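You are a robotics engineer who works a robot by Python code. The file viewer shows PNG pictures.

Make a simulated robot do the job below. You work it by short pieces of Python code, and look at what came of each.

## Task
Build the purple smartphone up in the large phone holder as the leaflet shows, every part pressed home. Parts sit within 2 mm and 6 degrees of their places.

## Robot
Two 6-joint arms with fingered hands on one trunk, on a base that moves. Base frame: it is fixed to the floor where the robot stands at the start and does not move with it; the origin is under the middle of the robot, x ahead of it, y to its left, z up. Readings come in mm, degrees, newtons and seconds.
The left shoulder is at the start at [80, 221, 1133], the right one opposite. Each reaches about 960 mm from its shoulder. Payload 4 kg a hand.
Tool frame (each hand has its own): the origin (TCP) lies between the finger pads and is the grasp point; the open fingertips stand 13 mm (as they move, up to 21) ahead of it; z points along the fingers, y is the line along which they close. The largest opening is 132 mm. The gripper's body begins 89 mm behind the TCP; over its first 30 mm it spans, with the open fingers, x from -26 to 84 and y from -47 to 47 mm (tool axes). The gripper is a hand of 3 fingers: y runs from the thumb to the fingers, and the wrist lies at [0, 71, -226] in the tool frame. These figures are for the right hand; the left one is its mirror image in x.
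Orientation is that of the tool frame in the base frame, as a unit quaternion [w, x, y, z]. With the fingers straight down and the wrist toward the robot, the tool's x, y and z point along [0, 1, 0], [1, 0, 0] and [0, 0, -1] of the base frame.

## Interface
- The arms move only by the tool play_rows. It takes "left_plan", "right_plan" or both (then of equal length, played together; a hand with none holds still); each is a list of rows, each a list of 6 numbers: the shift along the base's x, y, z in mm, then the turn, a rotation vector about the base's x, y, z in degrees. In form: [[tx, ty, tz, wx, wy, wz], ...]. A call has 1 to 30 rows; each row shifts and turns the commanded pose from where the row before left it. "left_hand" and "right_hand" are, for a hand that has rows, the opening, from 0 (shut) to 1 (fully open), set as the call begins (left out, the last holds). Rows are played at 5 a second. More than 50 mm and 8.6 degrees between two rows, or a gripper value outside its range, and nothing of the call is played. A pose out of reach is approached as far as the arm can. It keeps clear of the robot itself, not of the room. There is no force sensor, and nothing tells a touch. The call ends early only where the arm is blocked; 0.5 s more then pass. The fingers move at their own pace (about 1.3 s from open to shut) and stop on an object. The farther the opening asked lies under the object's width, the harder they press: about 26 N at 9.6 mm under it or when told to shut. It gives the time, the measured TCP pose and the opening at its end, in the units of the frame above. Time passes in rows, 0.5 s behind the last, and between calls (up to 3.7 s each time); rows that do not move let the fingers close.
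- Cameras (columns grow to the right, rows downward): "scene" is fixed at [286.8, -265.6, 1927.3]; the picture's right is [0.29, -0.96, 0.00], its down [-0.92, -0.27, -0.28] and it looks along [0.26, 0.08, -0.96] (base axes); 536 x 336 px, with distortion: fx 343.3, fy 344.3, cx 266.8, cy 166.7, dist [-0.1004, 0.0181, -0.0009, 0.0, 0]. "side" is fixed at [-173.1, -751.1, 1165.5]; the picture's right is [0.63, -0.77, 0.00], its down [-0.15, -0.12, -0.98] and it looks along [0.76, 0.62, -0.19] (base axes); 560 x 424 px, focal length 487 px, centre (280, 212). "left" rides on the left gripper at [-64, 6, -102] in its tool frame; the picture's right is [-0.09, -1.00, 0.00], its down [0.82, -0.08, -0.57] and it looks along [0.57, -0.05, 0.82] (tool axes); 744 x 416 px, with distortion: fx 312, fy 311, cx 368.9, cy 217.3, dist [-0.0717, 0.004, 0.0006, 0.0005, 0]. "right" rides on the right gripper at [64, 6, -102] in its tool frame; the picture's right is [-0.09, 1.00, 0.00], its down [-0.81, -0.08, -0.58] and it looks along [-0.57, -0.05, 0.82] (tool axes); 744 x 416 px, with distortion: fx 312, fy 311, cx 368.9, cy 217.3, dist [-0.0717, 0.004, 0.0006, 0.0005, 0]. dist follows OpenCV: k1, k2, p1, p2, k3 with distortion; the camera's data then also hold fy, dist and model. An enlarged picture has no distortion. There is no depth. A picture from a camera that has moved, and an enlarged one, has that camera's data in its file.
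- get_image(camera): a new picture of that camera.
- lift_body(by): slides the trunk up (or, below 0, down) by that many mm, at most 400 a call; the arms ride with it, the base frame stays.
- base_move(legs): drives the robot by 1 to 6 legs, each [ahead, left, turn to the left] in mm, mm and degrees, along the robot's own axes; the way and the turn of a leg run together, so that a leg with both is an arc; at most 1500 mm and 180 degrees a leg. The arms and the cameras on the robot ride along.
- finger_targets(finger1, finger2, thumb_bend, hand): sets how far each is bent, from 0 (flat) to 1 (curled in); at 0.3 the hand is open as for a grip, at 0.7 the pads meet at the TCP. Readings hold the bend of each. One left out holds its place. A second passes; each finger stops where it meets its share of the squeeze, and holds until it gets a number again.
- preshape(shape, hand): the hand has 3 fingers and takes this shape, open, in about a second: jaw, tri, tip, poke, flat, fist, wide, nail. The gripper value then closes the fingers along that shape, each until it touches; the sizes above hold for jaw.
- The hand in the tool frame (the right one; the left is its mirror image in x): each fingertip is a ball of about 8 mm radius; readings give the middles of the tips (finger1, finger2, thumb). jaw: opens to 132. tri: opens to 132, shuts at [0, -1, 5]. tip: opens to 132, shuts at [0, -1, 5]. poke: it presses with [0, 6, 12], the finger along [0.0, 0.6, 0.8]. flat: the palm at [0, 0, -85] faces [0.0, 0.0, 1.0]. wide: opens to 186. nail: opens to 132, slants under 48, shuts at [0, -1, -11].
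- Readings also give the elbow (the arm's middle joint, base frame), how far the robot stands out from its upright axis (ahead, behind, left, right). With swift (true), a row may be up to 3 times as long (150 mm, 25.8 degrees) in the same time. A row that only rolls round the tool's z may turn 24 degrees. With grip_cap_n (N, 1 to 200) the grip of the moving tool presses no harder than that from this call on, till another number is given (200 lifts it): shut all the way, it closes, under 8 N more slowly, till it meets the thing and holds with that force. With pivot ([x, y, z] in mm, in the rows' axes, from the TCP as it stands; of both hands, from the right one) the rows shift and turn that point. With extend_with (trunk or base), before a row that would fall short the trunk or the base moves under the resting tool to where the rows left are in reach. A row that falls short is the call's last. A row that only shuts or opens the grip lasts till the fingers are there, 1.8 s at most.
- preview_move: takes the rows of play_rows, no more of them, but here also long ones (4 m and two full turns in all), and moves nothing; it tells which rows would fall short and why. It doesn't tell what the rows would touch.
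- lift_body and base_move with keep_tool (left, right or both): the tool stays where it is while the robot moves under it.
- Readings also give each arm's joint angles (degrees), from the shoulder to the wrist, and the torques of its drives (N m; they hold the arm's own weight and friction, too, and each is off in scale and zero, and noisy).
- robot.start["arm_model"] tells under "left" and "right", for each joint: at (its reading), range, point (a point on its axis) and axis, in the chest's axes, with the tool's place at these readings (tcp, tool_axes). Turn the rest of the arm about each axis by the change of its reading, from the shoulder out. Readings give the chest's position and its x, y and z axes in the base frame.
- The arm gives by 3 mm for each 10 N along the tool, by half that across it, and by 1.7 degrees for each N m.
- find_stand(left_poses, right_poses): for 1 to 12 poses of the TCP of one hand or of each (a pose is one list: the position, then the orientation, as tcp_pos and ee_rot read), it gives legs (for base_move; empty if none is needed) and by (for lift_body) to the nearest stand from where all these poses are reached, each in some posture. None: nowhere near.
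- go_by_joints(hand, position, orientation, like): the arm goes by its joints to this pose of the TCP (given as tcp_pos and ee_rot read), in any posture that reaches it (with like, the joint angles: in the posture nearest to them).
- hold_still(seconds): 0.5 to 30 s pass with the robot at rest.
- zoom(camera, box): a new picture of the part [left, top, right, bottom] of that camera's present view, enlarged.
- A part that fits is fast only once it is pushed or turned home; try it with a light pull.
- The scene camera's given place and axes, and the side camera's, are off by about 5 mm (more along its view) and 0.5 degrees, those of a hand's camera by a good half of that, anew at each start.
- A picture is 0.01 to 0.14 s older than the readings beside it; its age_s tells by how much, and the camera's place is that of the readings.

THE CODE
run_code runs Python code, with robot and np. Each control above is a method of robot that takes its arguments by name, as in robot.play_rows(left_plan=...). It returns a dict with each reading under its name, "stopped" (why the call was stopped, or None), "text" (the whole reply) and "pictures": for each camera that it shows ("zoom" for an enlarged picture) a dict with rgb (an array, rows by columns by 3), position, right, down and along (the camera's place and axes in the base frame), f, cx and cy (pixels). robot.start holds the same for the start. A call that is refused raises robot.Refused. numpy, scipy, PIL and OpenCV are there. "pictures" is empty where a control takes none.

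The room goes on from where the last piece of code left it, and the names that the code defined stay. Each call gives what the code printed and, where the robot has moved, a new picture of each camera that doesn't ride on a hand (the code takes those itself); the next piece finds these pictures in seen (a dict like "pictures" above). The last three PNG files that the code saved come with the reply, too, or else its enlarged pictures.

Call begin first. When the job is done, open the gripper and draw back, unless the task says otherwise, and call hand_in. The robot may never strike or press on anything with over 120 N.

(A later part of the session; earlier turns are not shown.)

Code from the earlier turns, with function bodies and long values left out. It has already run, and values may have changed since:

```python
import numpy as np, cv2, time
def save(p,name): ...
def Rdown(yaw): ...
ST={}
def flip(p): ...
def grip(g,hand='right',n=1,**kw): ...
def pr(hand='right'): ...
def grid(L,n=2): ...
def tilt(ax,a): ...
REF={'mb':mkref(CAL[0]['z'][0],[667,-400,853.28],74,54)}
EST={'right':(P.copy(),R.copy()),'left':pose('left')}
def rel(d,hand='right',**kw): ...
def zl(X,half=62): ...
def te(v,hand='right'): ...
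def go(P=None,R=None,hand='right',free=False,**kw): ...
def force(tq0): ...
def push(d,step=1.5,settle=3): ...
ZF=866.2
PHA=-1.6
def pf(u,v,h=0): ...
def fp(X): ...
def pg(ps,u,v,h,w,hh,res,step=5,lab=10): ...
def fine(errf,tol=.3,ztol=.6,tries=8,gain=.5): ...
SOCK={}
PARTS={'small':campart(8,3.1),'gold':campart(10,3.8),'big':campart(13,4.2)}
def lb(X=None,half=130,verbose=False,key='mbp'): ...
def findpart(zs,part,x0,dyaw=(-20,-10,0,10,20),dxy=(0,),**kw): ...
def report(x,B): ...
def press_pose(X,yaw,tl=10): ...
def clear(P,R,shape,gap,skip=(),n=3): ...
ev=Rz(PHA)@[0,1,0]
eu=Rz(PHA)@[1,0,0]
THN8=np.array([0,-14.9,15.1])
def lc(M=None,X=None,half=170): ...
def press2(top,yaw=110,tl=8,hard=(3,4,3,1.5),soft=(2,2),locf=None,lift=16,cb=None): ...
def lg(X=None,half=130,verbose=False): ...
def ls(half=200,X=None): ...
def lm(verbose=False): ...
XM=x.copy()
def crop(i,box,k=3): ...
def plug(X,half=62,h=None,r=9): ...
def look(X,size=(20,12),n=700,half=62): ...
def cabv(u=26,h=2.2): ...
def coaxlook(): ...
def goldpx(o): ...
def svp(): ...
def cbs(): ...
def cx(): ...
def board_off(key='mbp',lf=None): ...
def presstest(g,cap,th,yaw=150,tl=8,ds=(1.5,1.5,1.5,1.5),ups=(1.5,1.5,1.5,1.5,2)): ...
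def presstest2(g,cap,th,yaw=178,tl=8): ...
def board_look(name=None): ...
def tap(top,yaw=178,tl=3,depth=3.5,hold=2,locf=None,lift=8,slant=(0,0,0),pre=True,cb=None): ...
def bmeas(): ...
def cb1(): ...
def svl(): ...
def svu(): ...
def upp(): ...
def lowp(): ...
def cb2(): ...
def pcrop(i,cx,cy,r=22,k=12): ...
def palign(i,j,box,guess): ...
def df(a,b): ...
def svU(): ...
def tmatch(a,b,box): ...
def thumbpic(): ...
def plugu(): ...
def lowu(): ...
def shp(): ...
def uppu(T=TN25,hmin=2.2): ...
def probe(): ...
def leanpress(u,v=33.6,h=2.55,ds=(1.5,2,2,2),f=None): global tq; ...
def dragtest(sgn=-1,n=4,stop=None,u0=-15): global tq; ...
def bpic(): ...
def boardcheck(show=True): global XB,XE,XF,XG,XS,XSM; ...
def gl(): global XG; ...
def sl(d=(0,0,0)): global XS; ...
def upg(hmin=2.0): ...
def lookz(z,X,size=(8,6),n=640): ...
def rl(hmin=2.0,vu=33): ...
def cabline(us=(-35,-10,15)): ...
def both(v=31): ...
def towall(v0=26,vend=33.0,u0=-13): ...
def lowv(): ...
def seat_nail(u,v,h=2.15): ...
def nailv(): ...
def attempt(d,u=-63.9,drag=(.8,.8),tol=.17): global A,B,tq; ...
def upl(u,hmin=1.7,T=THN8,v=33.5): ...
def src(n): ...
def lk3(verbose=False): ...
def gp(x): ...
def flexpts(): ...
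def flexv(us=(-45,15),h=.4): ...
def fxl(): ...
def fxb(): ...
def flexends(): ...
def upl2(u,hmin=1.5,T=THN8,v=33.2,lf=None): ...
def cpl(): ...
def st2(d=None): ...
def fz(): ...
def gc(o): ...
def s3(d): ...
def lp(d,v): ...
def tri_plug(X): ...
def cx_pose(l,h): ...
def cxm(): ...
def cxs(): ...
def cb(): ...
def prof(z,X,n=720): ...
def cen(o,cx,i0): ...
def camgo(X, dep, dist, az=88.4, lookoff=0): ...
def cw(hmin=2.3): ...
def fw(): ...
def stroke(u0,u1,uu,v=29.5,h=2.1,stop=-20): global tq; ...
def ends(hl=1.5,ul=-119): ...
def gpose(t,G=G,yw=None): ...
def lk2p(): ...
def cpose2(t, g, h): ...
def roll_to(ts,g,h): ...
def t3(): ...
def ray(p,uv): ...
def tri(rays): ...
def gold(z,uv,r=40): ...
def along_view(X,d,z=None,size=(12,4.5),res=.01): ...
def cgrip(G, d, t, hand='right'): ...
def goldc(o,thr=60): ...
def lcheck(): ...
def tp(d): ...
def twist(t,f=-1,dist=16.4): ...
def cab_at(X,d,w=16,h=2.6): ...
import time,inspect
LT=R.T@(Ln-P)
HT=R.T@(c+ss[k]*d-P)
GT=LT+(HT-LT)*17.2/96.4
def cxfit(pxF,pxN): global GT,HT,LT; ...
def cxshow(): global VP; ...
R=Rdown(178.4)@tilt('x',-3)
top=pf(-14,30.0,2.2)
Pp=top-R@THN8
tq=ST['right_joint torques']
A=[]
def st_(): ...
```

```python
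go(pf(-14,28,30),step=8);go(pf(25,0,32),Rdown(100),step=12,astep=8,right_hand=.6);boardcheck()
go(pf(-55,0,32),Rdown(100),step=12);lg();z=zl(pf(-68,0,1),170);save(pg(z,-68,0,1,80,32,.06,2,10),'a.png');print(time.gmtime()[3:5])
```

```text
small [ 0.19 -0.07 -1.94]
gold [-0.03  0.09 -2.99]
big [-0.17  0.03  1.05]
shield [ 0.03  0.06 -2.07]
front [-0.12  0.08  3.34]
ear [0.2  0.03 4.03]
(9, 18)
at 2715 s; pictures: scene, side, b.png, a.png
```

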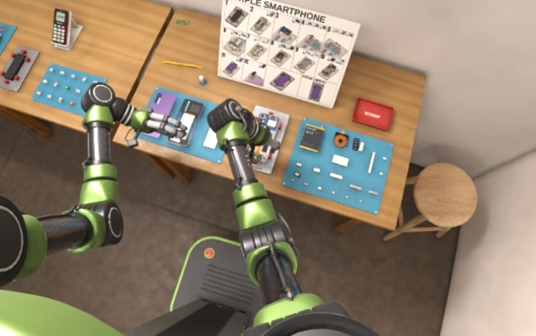

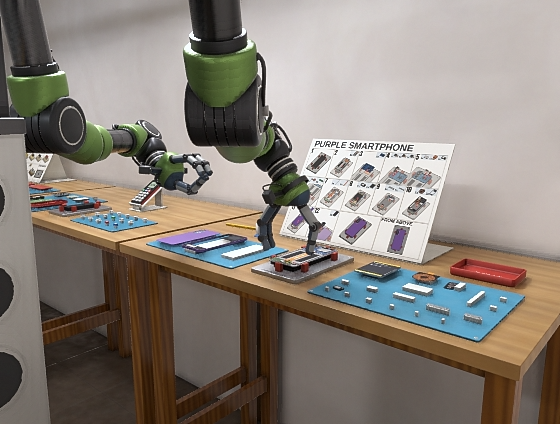

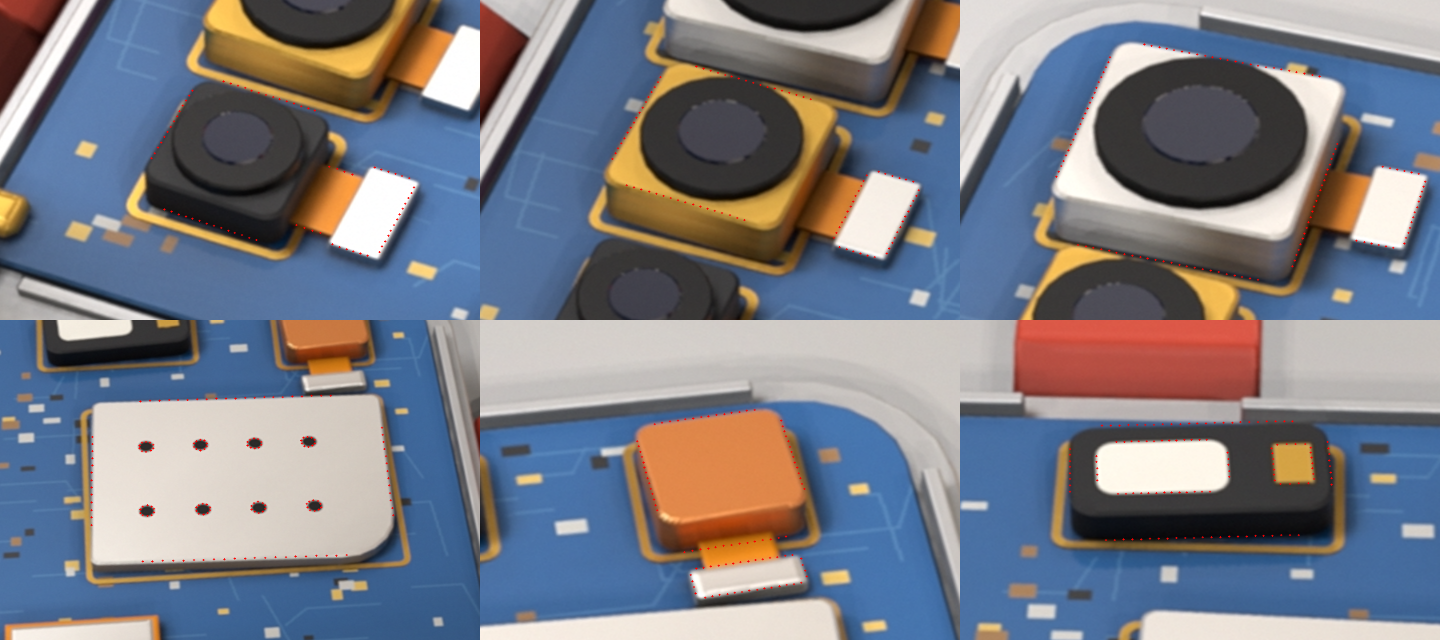

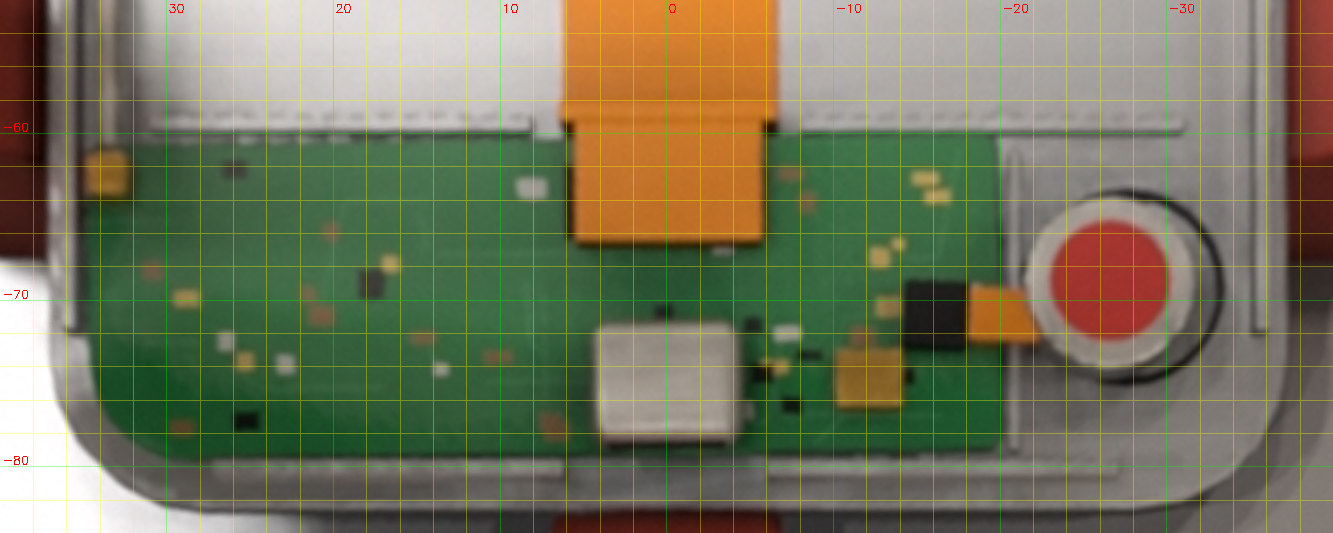

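```python
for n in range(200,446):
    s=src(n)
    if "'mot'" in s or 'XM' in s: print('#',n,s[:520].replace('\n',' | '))
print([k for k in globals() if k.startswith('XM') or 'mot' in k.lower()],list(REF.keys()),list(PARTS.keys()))
save(look(pf(-69,-24,2),(26,18),900),'a.png')
```

```text
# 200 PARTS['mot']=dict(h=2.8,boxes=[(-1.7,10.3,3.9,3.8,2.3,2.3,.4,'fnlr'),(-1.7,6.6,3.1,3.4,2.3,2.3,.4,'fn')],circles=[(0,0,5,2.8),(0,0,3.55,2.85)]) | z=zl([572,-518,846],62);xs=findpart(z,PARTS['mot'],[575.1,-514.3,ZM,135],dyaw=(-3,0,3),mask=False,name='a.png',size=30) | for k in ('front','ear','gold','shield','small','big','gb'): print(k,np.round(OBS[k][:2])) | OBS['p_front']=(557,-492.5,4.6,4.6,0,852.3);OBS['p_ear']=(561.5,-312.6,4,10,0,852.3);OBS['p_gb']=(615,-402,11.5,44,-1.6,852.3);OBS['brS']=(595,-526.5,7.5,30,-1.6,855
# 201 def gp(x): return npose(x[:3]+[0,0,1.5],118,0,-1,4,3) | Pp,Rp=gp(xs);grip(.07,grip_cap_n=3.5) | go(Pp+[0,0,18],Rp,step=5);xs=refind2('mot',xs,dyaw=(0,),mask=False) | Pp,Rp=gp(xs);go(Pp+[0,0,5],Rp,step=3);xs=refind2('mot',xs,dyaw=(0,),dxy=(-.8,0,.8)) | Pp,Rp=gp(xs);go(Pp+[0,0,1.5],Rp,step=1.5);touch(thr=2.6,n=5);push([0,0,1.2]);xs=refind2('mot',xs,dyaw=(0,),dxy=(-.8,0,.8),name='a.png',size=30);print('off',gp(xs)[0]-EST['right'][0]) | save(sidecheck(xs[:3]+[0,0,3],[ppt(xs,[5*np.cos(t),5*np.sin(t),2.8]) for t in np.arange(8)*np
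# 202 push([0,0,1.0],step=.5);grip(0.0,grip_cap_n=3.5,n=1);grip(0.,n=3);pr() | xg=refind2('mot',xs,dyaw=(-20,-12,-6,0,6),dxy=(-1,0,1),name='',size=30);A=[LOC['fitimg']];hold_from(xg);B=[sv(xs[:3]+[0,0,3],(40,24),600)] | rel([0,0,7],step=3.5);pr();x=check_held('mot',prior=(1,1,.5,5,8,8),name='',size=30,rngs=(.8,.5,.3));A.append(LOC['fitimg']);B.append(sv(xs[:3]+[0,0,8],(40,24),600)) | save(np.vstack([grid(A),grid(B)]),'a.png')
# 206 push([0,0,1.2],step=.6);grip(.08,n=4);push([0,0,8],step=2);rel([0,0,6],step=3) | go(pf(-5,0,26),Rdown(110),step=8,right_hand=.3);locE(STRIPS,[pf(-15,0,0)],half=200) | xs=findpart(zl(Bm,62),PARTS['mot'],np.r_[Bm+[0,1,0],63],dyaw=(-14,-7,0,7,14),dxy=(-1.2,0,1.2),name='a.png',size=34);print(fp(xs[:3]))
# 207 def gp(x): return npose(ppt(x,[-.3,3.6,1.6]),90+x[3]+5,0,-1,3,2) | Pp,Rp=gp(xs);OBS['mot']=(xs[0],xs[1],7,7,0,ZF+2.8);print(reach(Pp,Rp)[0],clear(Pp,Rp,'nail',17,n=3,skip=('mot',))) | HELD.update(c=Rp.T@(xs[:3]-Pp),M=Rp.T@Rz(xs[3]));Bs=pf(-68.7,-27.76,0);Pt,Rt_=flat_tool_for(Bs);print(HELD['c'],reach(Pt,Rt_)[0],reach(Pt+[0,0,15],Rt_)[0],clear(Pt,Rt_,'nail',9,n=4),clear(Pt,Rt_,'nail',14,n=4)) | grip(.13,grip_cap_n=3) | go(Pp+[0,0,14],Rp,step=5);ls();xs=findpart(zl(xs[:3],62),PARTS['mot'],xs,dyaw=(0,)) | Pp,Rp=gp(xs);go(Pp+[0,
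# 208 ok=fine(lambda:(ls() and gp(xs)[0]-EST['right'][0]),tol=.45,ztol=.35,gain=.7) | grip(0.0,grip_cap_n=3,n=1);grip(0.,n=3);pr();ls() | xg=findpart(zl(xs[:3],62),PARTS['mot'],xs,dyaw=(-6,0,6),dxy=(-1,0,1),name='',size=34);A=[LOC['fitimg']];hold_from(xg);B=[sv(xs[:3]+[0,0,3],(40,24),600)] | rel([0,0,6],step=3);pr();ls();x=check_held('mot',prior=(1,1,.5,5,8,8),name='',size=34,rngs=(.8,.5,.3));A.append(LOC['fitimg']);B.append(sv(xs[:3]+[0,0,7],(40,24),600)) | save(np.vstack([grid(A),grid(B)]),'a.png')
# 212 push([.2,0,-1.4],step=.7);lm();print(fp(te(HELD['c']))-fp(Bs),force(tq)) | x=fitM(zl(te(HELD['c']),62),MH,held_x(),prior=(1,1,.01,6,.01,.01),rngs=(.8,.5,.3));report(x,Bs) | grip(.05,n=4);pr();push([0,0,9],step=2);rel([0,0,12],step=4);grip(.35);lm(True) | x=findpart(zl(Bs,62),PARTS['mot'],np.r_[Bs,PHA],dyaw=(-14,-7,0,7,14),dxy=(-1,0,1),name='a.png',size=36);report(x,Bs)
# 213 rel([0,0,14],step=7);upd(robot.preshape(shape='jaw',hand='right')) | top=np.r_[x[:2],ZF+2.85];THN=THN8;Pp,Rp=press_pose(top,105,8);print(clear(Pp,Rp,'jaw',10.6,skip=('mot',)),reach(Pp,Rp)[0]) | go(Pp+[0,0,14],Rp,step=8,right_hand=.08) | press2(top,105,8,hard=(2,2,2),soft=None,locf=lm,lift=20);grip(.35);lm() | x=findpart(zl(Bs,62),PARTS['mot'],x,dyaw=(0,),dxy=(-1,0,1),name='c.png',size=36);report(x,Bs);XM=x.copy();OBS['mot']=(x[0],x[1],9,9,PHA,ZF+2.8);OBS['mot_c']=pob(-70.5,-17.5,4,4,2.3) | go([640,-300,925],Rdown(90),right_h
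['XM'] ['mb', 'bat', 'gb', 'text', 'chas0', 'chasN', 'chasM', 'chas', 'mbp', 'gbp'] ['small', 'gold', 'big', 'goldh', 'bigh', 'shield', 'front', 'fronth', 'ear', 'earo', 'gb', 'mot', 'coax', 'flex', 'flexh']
at 2715 s; pictures: a.png
```

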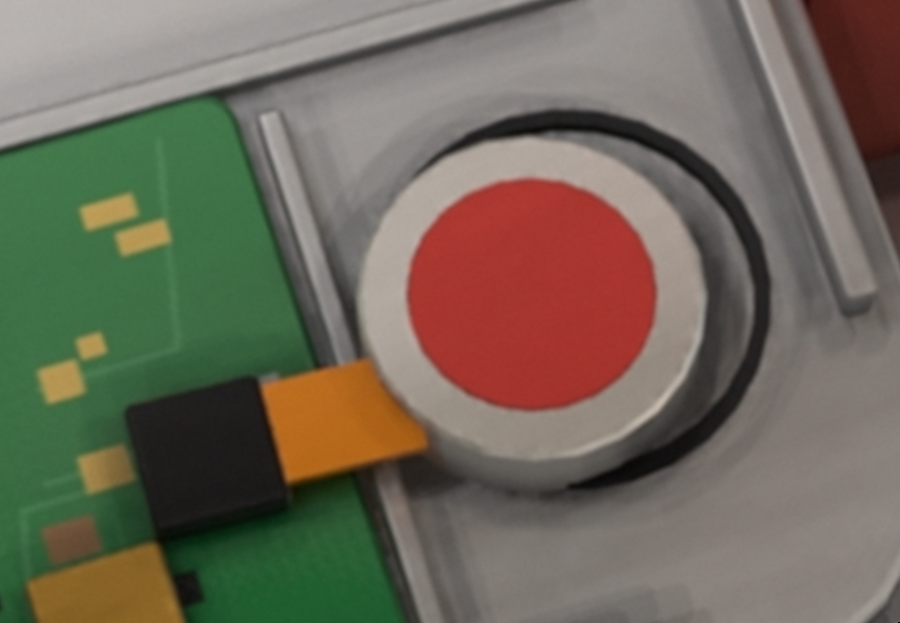

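```python
Bs=pf(-68.7,-27.76,0);print(fp(XM[:3]),XM[3:])
x=findpart(zl(Bs,62),PARTS['mot'],np.r_[Bs+ev*1.4,PHA],dyaw=(-7,0,7),dxy=(-1,0,1),name='a.png',size=36);report(x,Bs)
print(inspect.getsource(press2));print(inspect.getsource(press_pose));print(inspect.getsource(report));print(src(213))
```

```text
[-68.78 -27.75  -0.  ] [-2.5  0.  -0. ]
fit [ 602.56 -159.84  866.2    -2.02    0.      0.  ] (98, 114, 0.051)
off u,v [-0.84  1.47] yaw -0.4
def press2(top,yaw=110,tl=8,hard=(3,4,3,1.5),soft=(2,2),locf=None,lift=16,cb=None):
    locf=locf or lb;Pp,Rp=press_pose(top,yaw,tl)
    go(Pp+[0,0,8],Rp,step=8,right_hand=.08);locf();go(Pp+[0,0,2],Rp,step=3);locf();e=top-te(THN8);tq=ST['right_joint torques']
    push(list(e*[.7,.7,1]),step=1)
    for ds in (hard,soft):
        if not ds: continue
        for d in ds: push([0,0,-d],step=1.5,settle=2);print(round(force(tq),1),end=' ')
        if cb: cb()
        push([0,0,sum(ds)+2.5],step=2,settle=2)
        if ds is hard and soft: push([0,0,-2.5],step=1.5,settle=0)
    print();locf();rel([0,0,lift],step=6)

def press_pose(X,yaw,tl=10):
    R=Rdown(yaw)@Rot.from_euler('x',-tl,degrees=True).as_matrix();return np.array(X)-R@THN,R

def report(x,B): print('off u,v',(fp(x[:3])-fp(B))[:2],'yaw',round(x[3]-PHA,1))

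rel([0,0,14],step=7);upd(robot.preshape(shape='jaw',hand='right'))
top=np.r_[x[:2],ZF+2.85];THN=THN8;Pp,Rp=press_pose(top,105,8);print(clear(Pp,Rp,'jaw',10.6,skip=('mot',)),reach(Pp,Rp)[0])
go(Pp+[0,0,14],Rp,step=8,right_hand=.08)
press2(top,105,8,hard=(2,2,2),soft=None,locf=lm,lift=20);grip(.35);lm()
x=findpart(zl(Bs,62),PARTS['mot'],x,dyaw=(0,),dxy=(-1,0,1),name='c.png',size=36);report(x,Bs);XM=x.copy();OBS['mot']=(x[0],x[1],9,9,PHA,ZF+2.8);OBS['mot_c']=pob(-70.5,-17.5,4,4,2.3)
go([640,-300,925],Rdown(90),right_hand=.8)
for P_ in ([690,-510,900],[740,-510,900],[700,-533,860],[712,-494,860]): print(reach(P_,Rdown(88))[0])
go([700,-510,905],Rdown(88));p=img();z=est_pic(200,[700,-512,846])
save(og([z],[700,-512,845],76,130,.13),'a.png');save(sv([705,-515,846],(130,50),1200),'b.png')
at 2715 s; pictures: a.png
```

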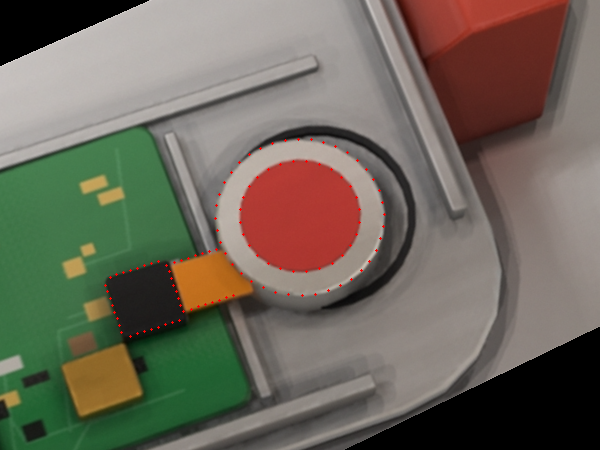

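```python
top=np.r_[x[:2],ZF+2.85];grip(.08)
Rm=Rdown(108)@tilt('x',-8);print(clear(top-Rm@THN8,Rm,'jaw',10.6,skip=('mot',)))
go(top-Rm@THN8+[0,0,16],Rm,step=8)
tap(top,108,8,depth=3.5,hold=4,locf=lm,lift=18,slant=eu*.1-ev*.15);grip(.35);lm()
x=findpart(zl(Bs,62),PARTS['mot'],x,dyaw=(0,),dxy=(-1,0,1),name='a.png',size=36);report(x,Bs)
```

```text
[(2.4, 'usb', 'f2n'), (2.9, 'floor', 'thn'), (3.8, 'cl6', 'f1n')]
tap F 4.4
fit [ 603.23 -161.32  866.2    -1.76    0.     -0.  ] (100, 114, 0.058)
off u,v [-0.12  0.01] yaw -0.2
at 2727 s; pictures: scene, side, a.png
```

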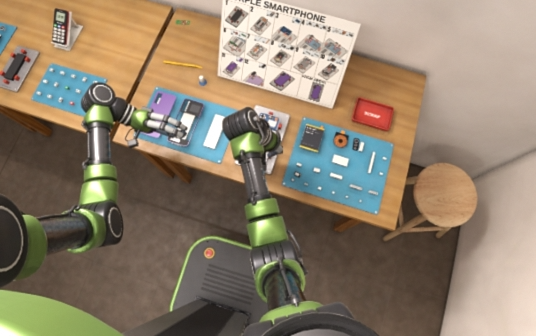

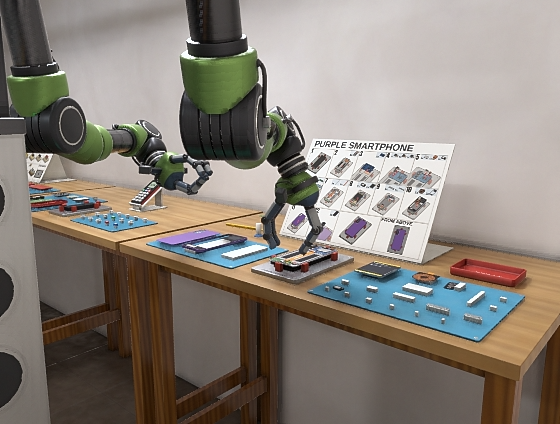

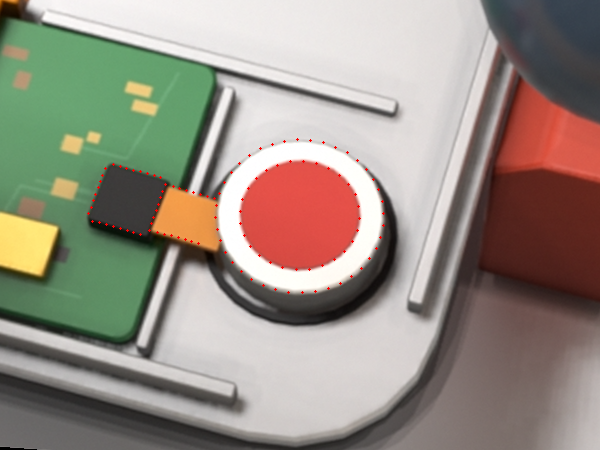

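```python
go(pf(-25,0,40),Rdown(100),step=10,right_hand=.6)
for f in (ls,lg,lm,lb,ls): f();print(f.__name__,fp(EST['right'][0]))
try: print(flexends())
except Exception as e: print(e)
save(crop(9,(60,280,720,860),2),'b.png');save(crop(10,(60,280,720,860),2),'c.png')
```

```text
ls [-25.28   0.06  40.54]
lg [-25.3   -0.    40.52]
lm [-25.21   0.01  40.28]
lb [-25.85   0.07  40.8 ]
ls [-25.29   0.06  40.53]
[array([[[139, 163, 105],
        [139, 163, 105],
        [139, 163, 105],
        ...,
        [150, 143,  48],
        [150, 143,  48],
        [150, 143,  47]],

       [[ 49, 163, 105],
        [ 76, 114, 161],
        [ 76, 114, 161],
        ...,
        [110,  94,  76],
        [109,  93,  76],
        [108,  92,  75]],

       [[ 49, 163, 105],
        [ 76, 114, 161],
        [ 75, 114, 160],
        ...,
        [125, 104,  78],
        [126, 104,  77],
        [125, 103,  76]],

       ...,

       [[118, 205, 114],
        [182, 178, 175],
        [183, 179, 177],
        ...,
        [157, 152, 149],
        [157, 153, 149],
        [157, 153, 149]],

       [[118, 205, 114],
        [182, 178, 175],
        [184, 179, 177],
        ...,
        [157, 152, 148],
        [157, 153, 149],
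        [157, 153, 149]],

       [[118, 205, 114],
        [182, 178, 175],
        [183, 179, 176],
        ...,
        [157, 152, 148],
        [157, 152, 148],
        [157, 152, 149]]], shape=(400, 500, 3), dtype=uint8), array([[[171, 168,  74],
        [171, 168,  74],
        [171, 168,  74],
        ...,
        [175, 172,  79],
        [175, 172,  79],
        [175, 171,  79]],

       [[ 82, 168,  74],
        [126, 121, 114],
        [125, 120, 113],
        ...,
        [132, 127, 120],
        [132, 126, 121],
        [132, 126, 121]],

       [[ 82, 168,  74],
        [126, 121, 114],
        [125, 120, 113],
        ...,
        [131, 126, 120],
        [131, 126, 120],
        [132, 126, 121]],

       ...,

       [[ 49, 182,  58],
        [ 76, 143,  90],
        [ 76, 143,  90],
        ...,
        [ 62, 130,  77],
        [ 62, 130,  77],
        [ 62, 131,  77]],

       [[ 49, 182,  58],
        [ 75, 142,  89],
        [ 76, 142,  89],
        ...,
        [ 62, 131,  77],
        [ 62, 131,  77],
        [ 62, 132,  78]],

       [[ 49, 182,  58],
        [ 75, 142,  89],
        [ 76, 142,  89],
        ...,
        [ 62, 132,  78],
        [ 62, 132,  78],
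        [ 62, 132,  78]]], shape=(400, 500, 3), dtype=uint8)]
at 2731 s; pictures: scene, side, b.png, c.png
```

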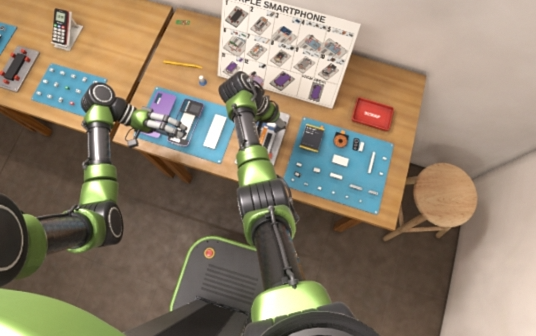

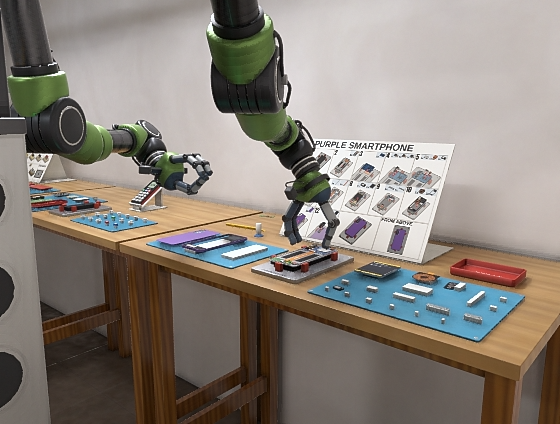

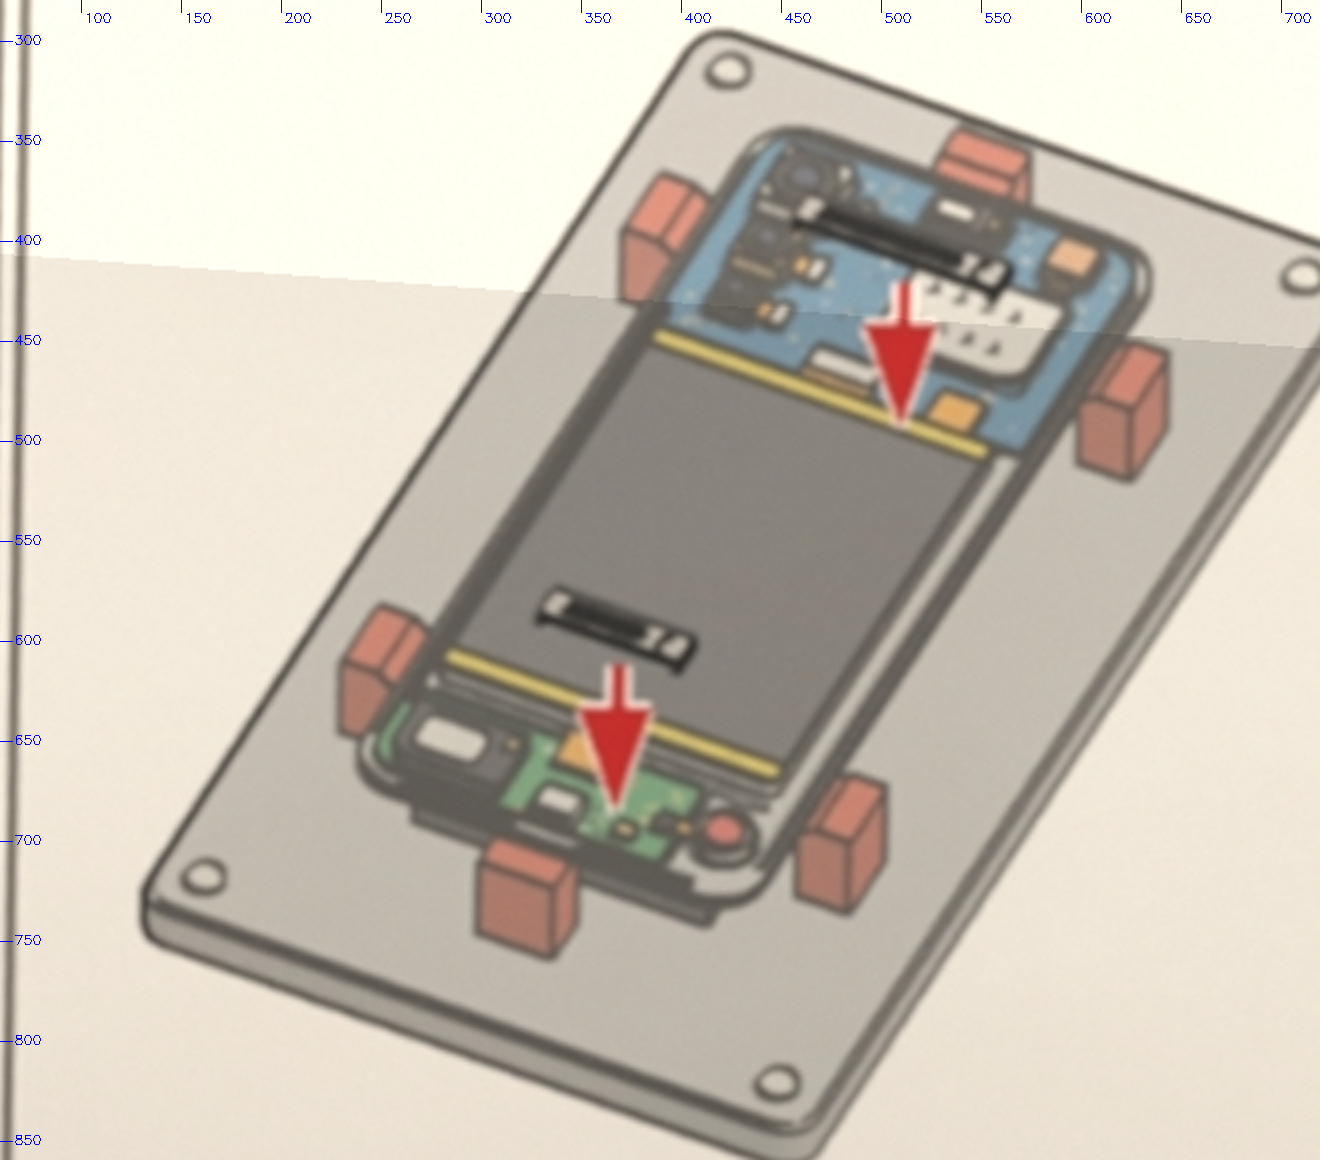

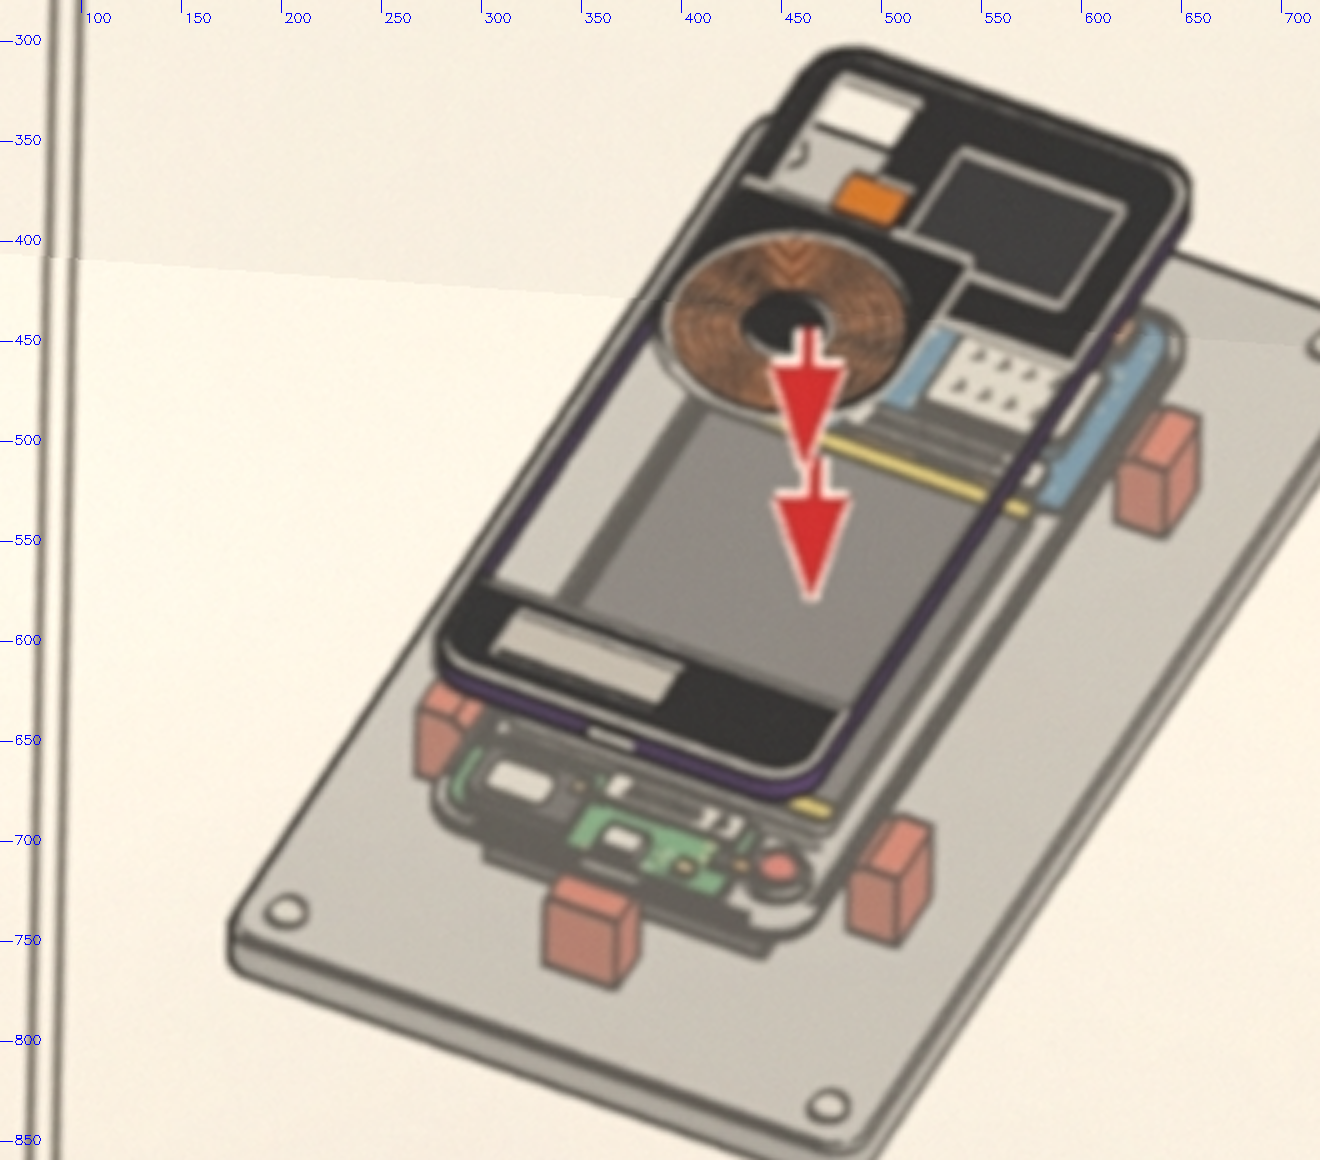

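```python
go(pf(35,0,30),Rdown(100),step=10)
for f in (lm,lb,lm,lb): f();print(f.__name__,fp(EST['right'][0]))
go(pf(20,0,30),Rdown(178),step=10,astep=8)
for f in (ls,lb,ls,lb): f();print(f.__name__,fp(EST['right'][0]))
z=zl(pf(55,0,1),200);save(pg(z,55,0,1,84,60,.07,2,10),'a.png')
L=flexends();save(grid(L),'b.png')
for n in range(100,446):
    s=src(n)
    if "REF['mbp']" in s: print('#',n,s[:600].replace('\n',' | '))
```

```text
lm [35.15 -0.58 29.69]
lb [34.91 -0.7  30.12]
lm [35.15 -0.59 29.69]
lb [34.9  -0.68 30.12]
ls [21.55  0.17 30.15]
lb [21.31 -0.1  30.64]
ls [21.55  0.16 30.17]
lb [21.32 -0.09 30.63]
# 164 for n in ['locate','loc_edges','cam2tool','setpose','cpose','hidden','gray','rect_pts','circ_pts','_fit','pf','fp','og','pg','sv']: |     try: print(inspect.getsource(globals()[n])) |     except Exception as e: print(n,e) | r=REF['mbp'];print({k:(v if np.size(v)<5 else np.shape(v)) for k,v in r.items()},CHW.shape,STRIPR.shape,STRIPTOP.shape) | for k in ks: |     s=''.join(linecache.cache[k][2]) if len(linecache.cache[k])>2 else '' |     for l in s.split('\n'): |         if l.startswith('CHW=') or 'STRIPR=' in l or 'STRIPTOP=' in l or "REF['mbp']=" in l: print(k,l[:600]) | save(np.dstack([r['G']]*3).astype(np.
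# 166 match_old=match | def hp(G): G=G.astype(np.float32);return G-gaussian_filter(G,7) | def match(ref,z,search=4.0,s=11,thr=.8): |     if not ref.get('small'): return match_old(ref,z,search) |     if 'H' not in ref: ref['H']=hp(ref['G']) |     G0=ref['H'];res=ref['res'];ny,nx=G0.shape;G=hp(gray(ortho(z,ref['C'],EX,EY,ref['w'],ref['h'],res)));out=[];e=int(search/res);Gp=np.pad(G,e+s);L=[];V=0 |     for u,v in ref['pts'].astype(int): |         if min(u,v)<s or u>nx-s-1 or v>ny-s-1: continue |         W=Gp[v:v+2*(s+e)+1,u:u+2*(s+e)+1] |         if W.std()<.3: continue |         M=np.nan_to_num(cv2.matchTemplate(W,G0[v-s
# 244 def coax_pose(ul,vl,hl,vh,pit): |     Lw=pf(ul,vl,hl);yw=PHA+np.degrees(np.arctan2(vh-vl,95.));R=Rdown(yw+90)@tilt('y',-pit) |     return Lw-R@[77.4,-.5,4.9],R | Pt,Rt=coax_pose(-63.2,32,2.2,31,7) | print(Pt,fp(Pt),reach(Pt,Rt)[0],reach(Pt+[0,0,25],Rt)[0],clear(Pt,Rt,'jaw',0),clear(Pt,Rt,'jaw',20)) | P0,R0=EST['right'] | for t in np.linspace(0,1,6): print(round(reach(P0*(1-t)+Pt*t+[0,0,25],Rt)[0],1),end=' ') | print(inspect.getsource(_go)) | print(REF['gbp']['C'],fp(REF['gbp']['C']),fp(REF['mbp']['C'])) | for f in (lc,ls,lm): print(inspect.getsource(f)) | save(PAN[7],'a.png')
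at 2740 s; pictures: scene, side, a.png, b.png
```

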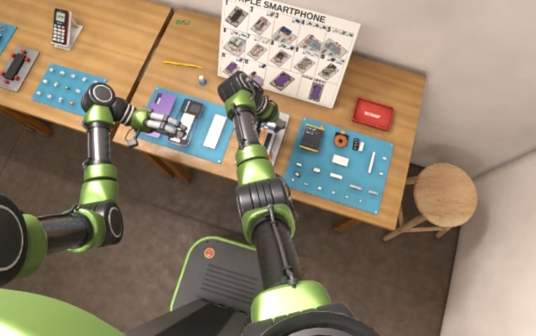

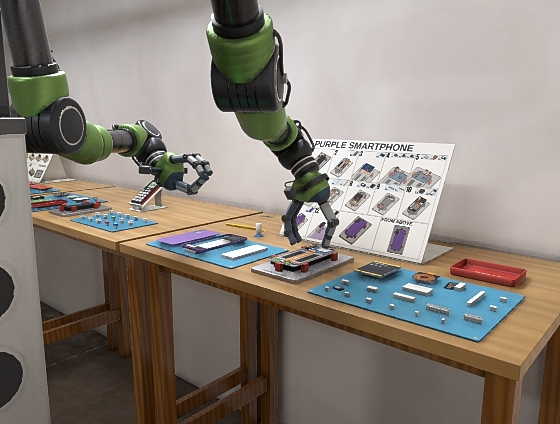

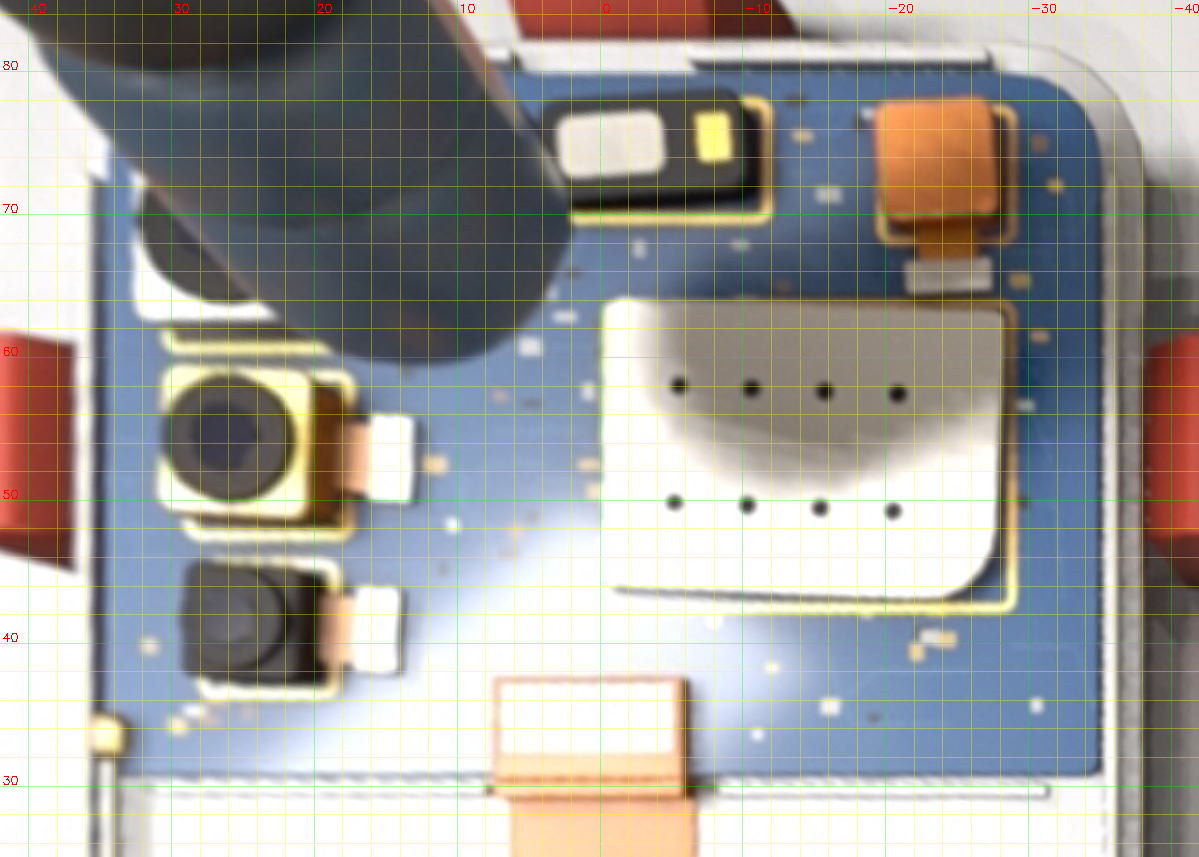

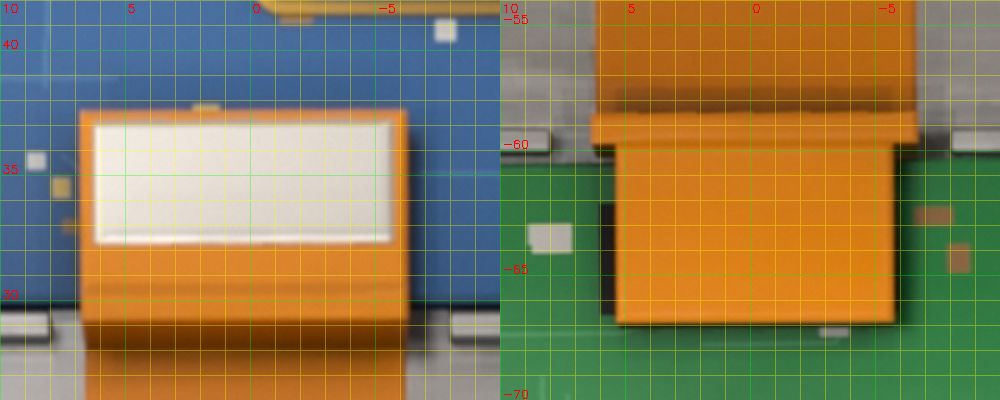

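```python
print(SOCK);print({k:PARTS[k] for k in ('ear','front','big','gold','shield','gb')})
save(crop(9,(225,600,475,750),6),'a.png');save(crop(9,(370,340,650,540),5),'b.png');save(crop(10,(260,620,510,770),6),'c.png')
```

```text
{'big': array([67.79, 23.08]), 'gold': array([53.16, 23.09]), 'small': array([41.05, 23.1 ]), 'ear': array([73.81, -4.16]), 'front': array([ 72.8 , -24.32]), 'shield': array([ 53.13, -14.73]), 'gb': array([-69.5,   7.3])}
{'ear': {'h': 2.5, 'boxes': [(0, 0, 7, 14, 0, 2.5, 1.8, 'fnlr'), (0, 2.0, 4.15, 7.1, 2.6, 2.6, 1.1, 'fnlr'), (0, -5.0, 3.15, 2.1, 2.55, 2.55, 0.3, 'fnlr')]}, 'front': {'h': 2.8, 'boxes': [(0, 0, 8, 8, 2.8, 2.8, 1.2, 'flr'), (0, 0, 8, 8, 0, 0, 1.2, 'n'), (-7.3, 0, 2.2, 6, 1, 1, 0.4, 'fnlr')]}, 'big': {'h': 4.2, 'boxes': [(0, 0, 13, 13, 0, 4.2, 1.5, 'fnlr'), (0, -10.5, 6, 3.0, 1, 1, 0.5, 'fnr')]}, 'gold': {'h': np.float64(3.75657007783763), 'boxes': [(0, 0, np.float64(9.706604136719237), np.float64(9.706604136719237), np.float64(3.75657007783763), np.float64(3.75657007783763), 1.5, 'fnl'), (0, np.float64(-9.077295955698876), 6, 3.0, np.float64(0.9905069581459655), np.float64(0.9905069581459655), 0.5, 'fnrl')], 'sign': -1}, 'shield': {'h': 1.65, 'boxes': [(0, 0, 20, 27, 1.65, 1.65, 4.5, 'fnlr')], 'circles': [(-4, -6.5, 0.65, 1.65), (-4, -1.5, 0.65, 1.65), (-4, 3.5, 0.65, 1.65), (-4, 8.5, 0.65, 1.65), (4, -6.5, 0.65, 1.65), (4, -1.5, 0.65, 1.65), (4, 3.5, 0.65, 1.65), (4, 8.5, 0.65, 1.65)]}, 'gb': {'h': 1.0, 'boxes': [(0, 0, 19.1, 54.6, 1, 1, 6, 'fn'), (2, 0, 15, 54.6, 1, 1, 1.5, 'lr'), (5.8, -7.35, 4.3, 11.9, 1.05, 1.05, 0.4, 'fnlr')]}}
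at 2740 s; pictures: a.png, b.png, c.png
```

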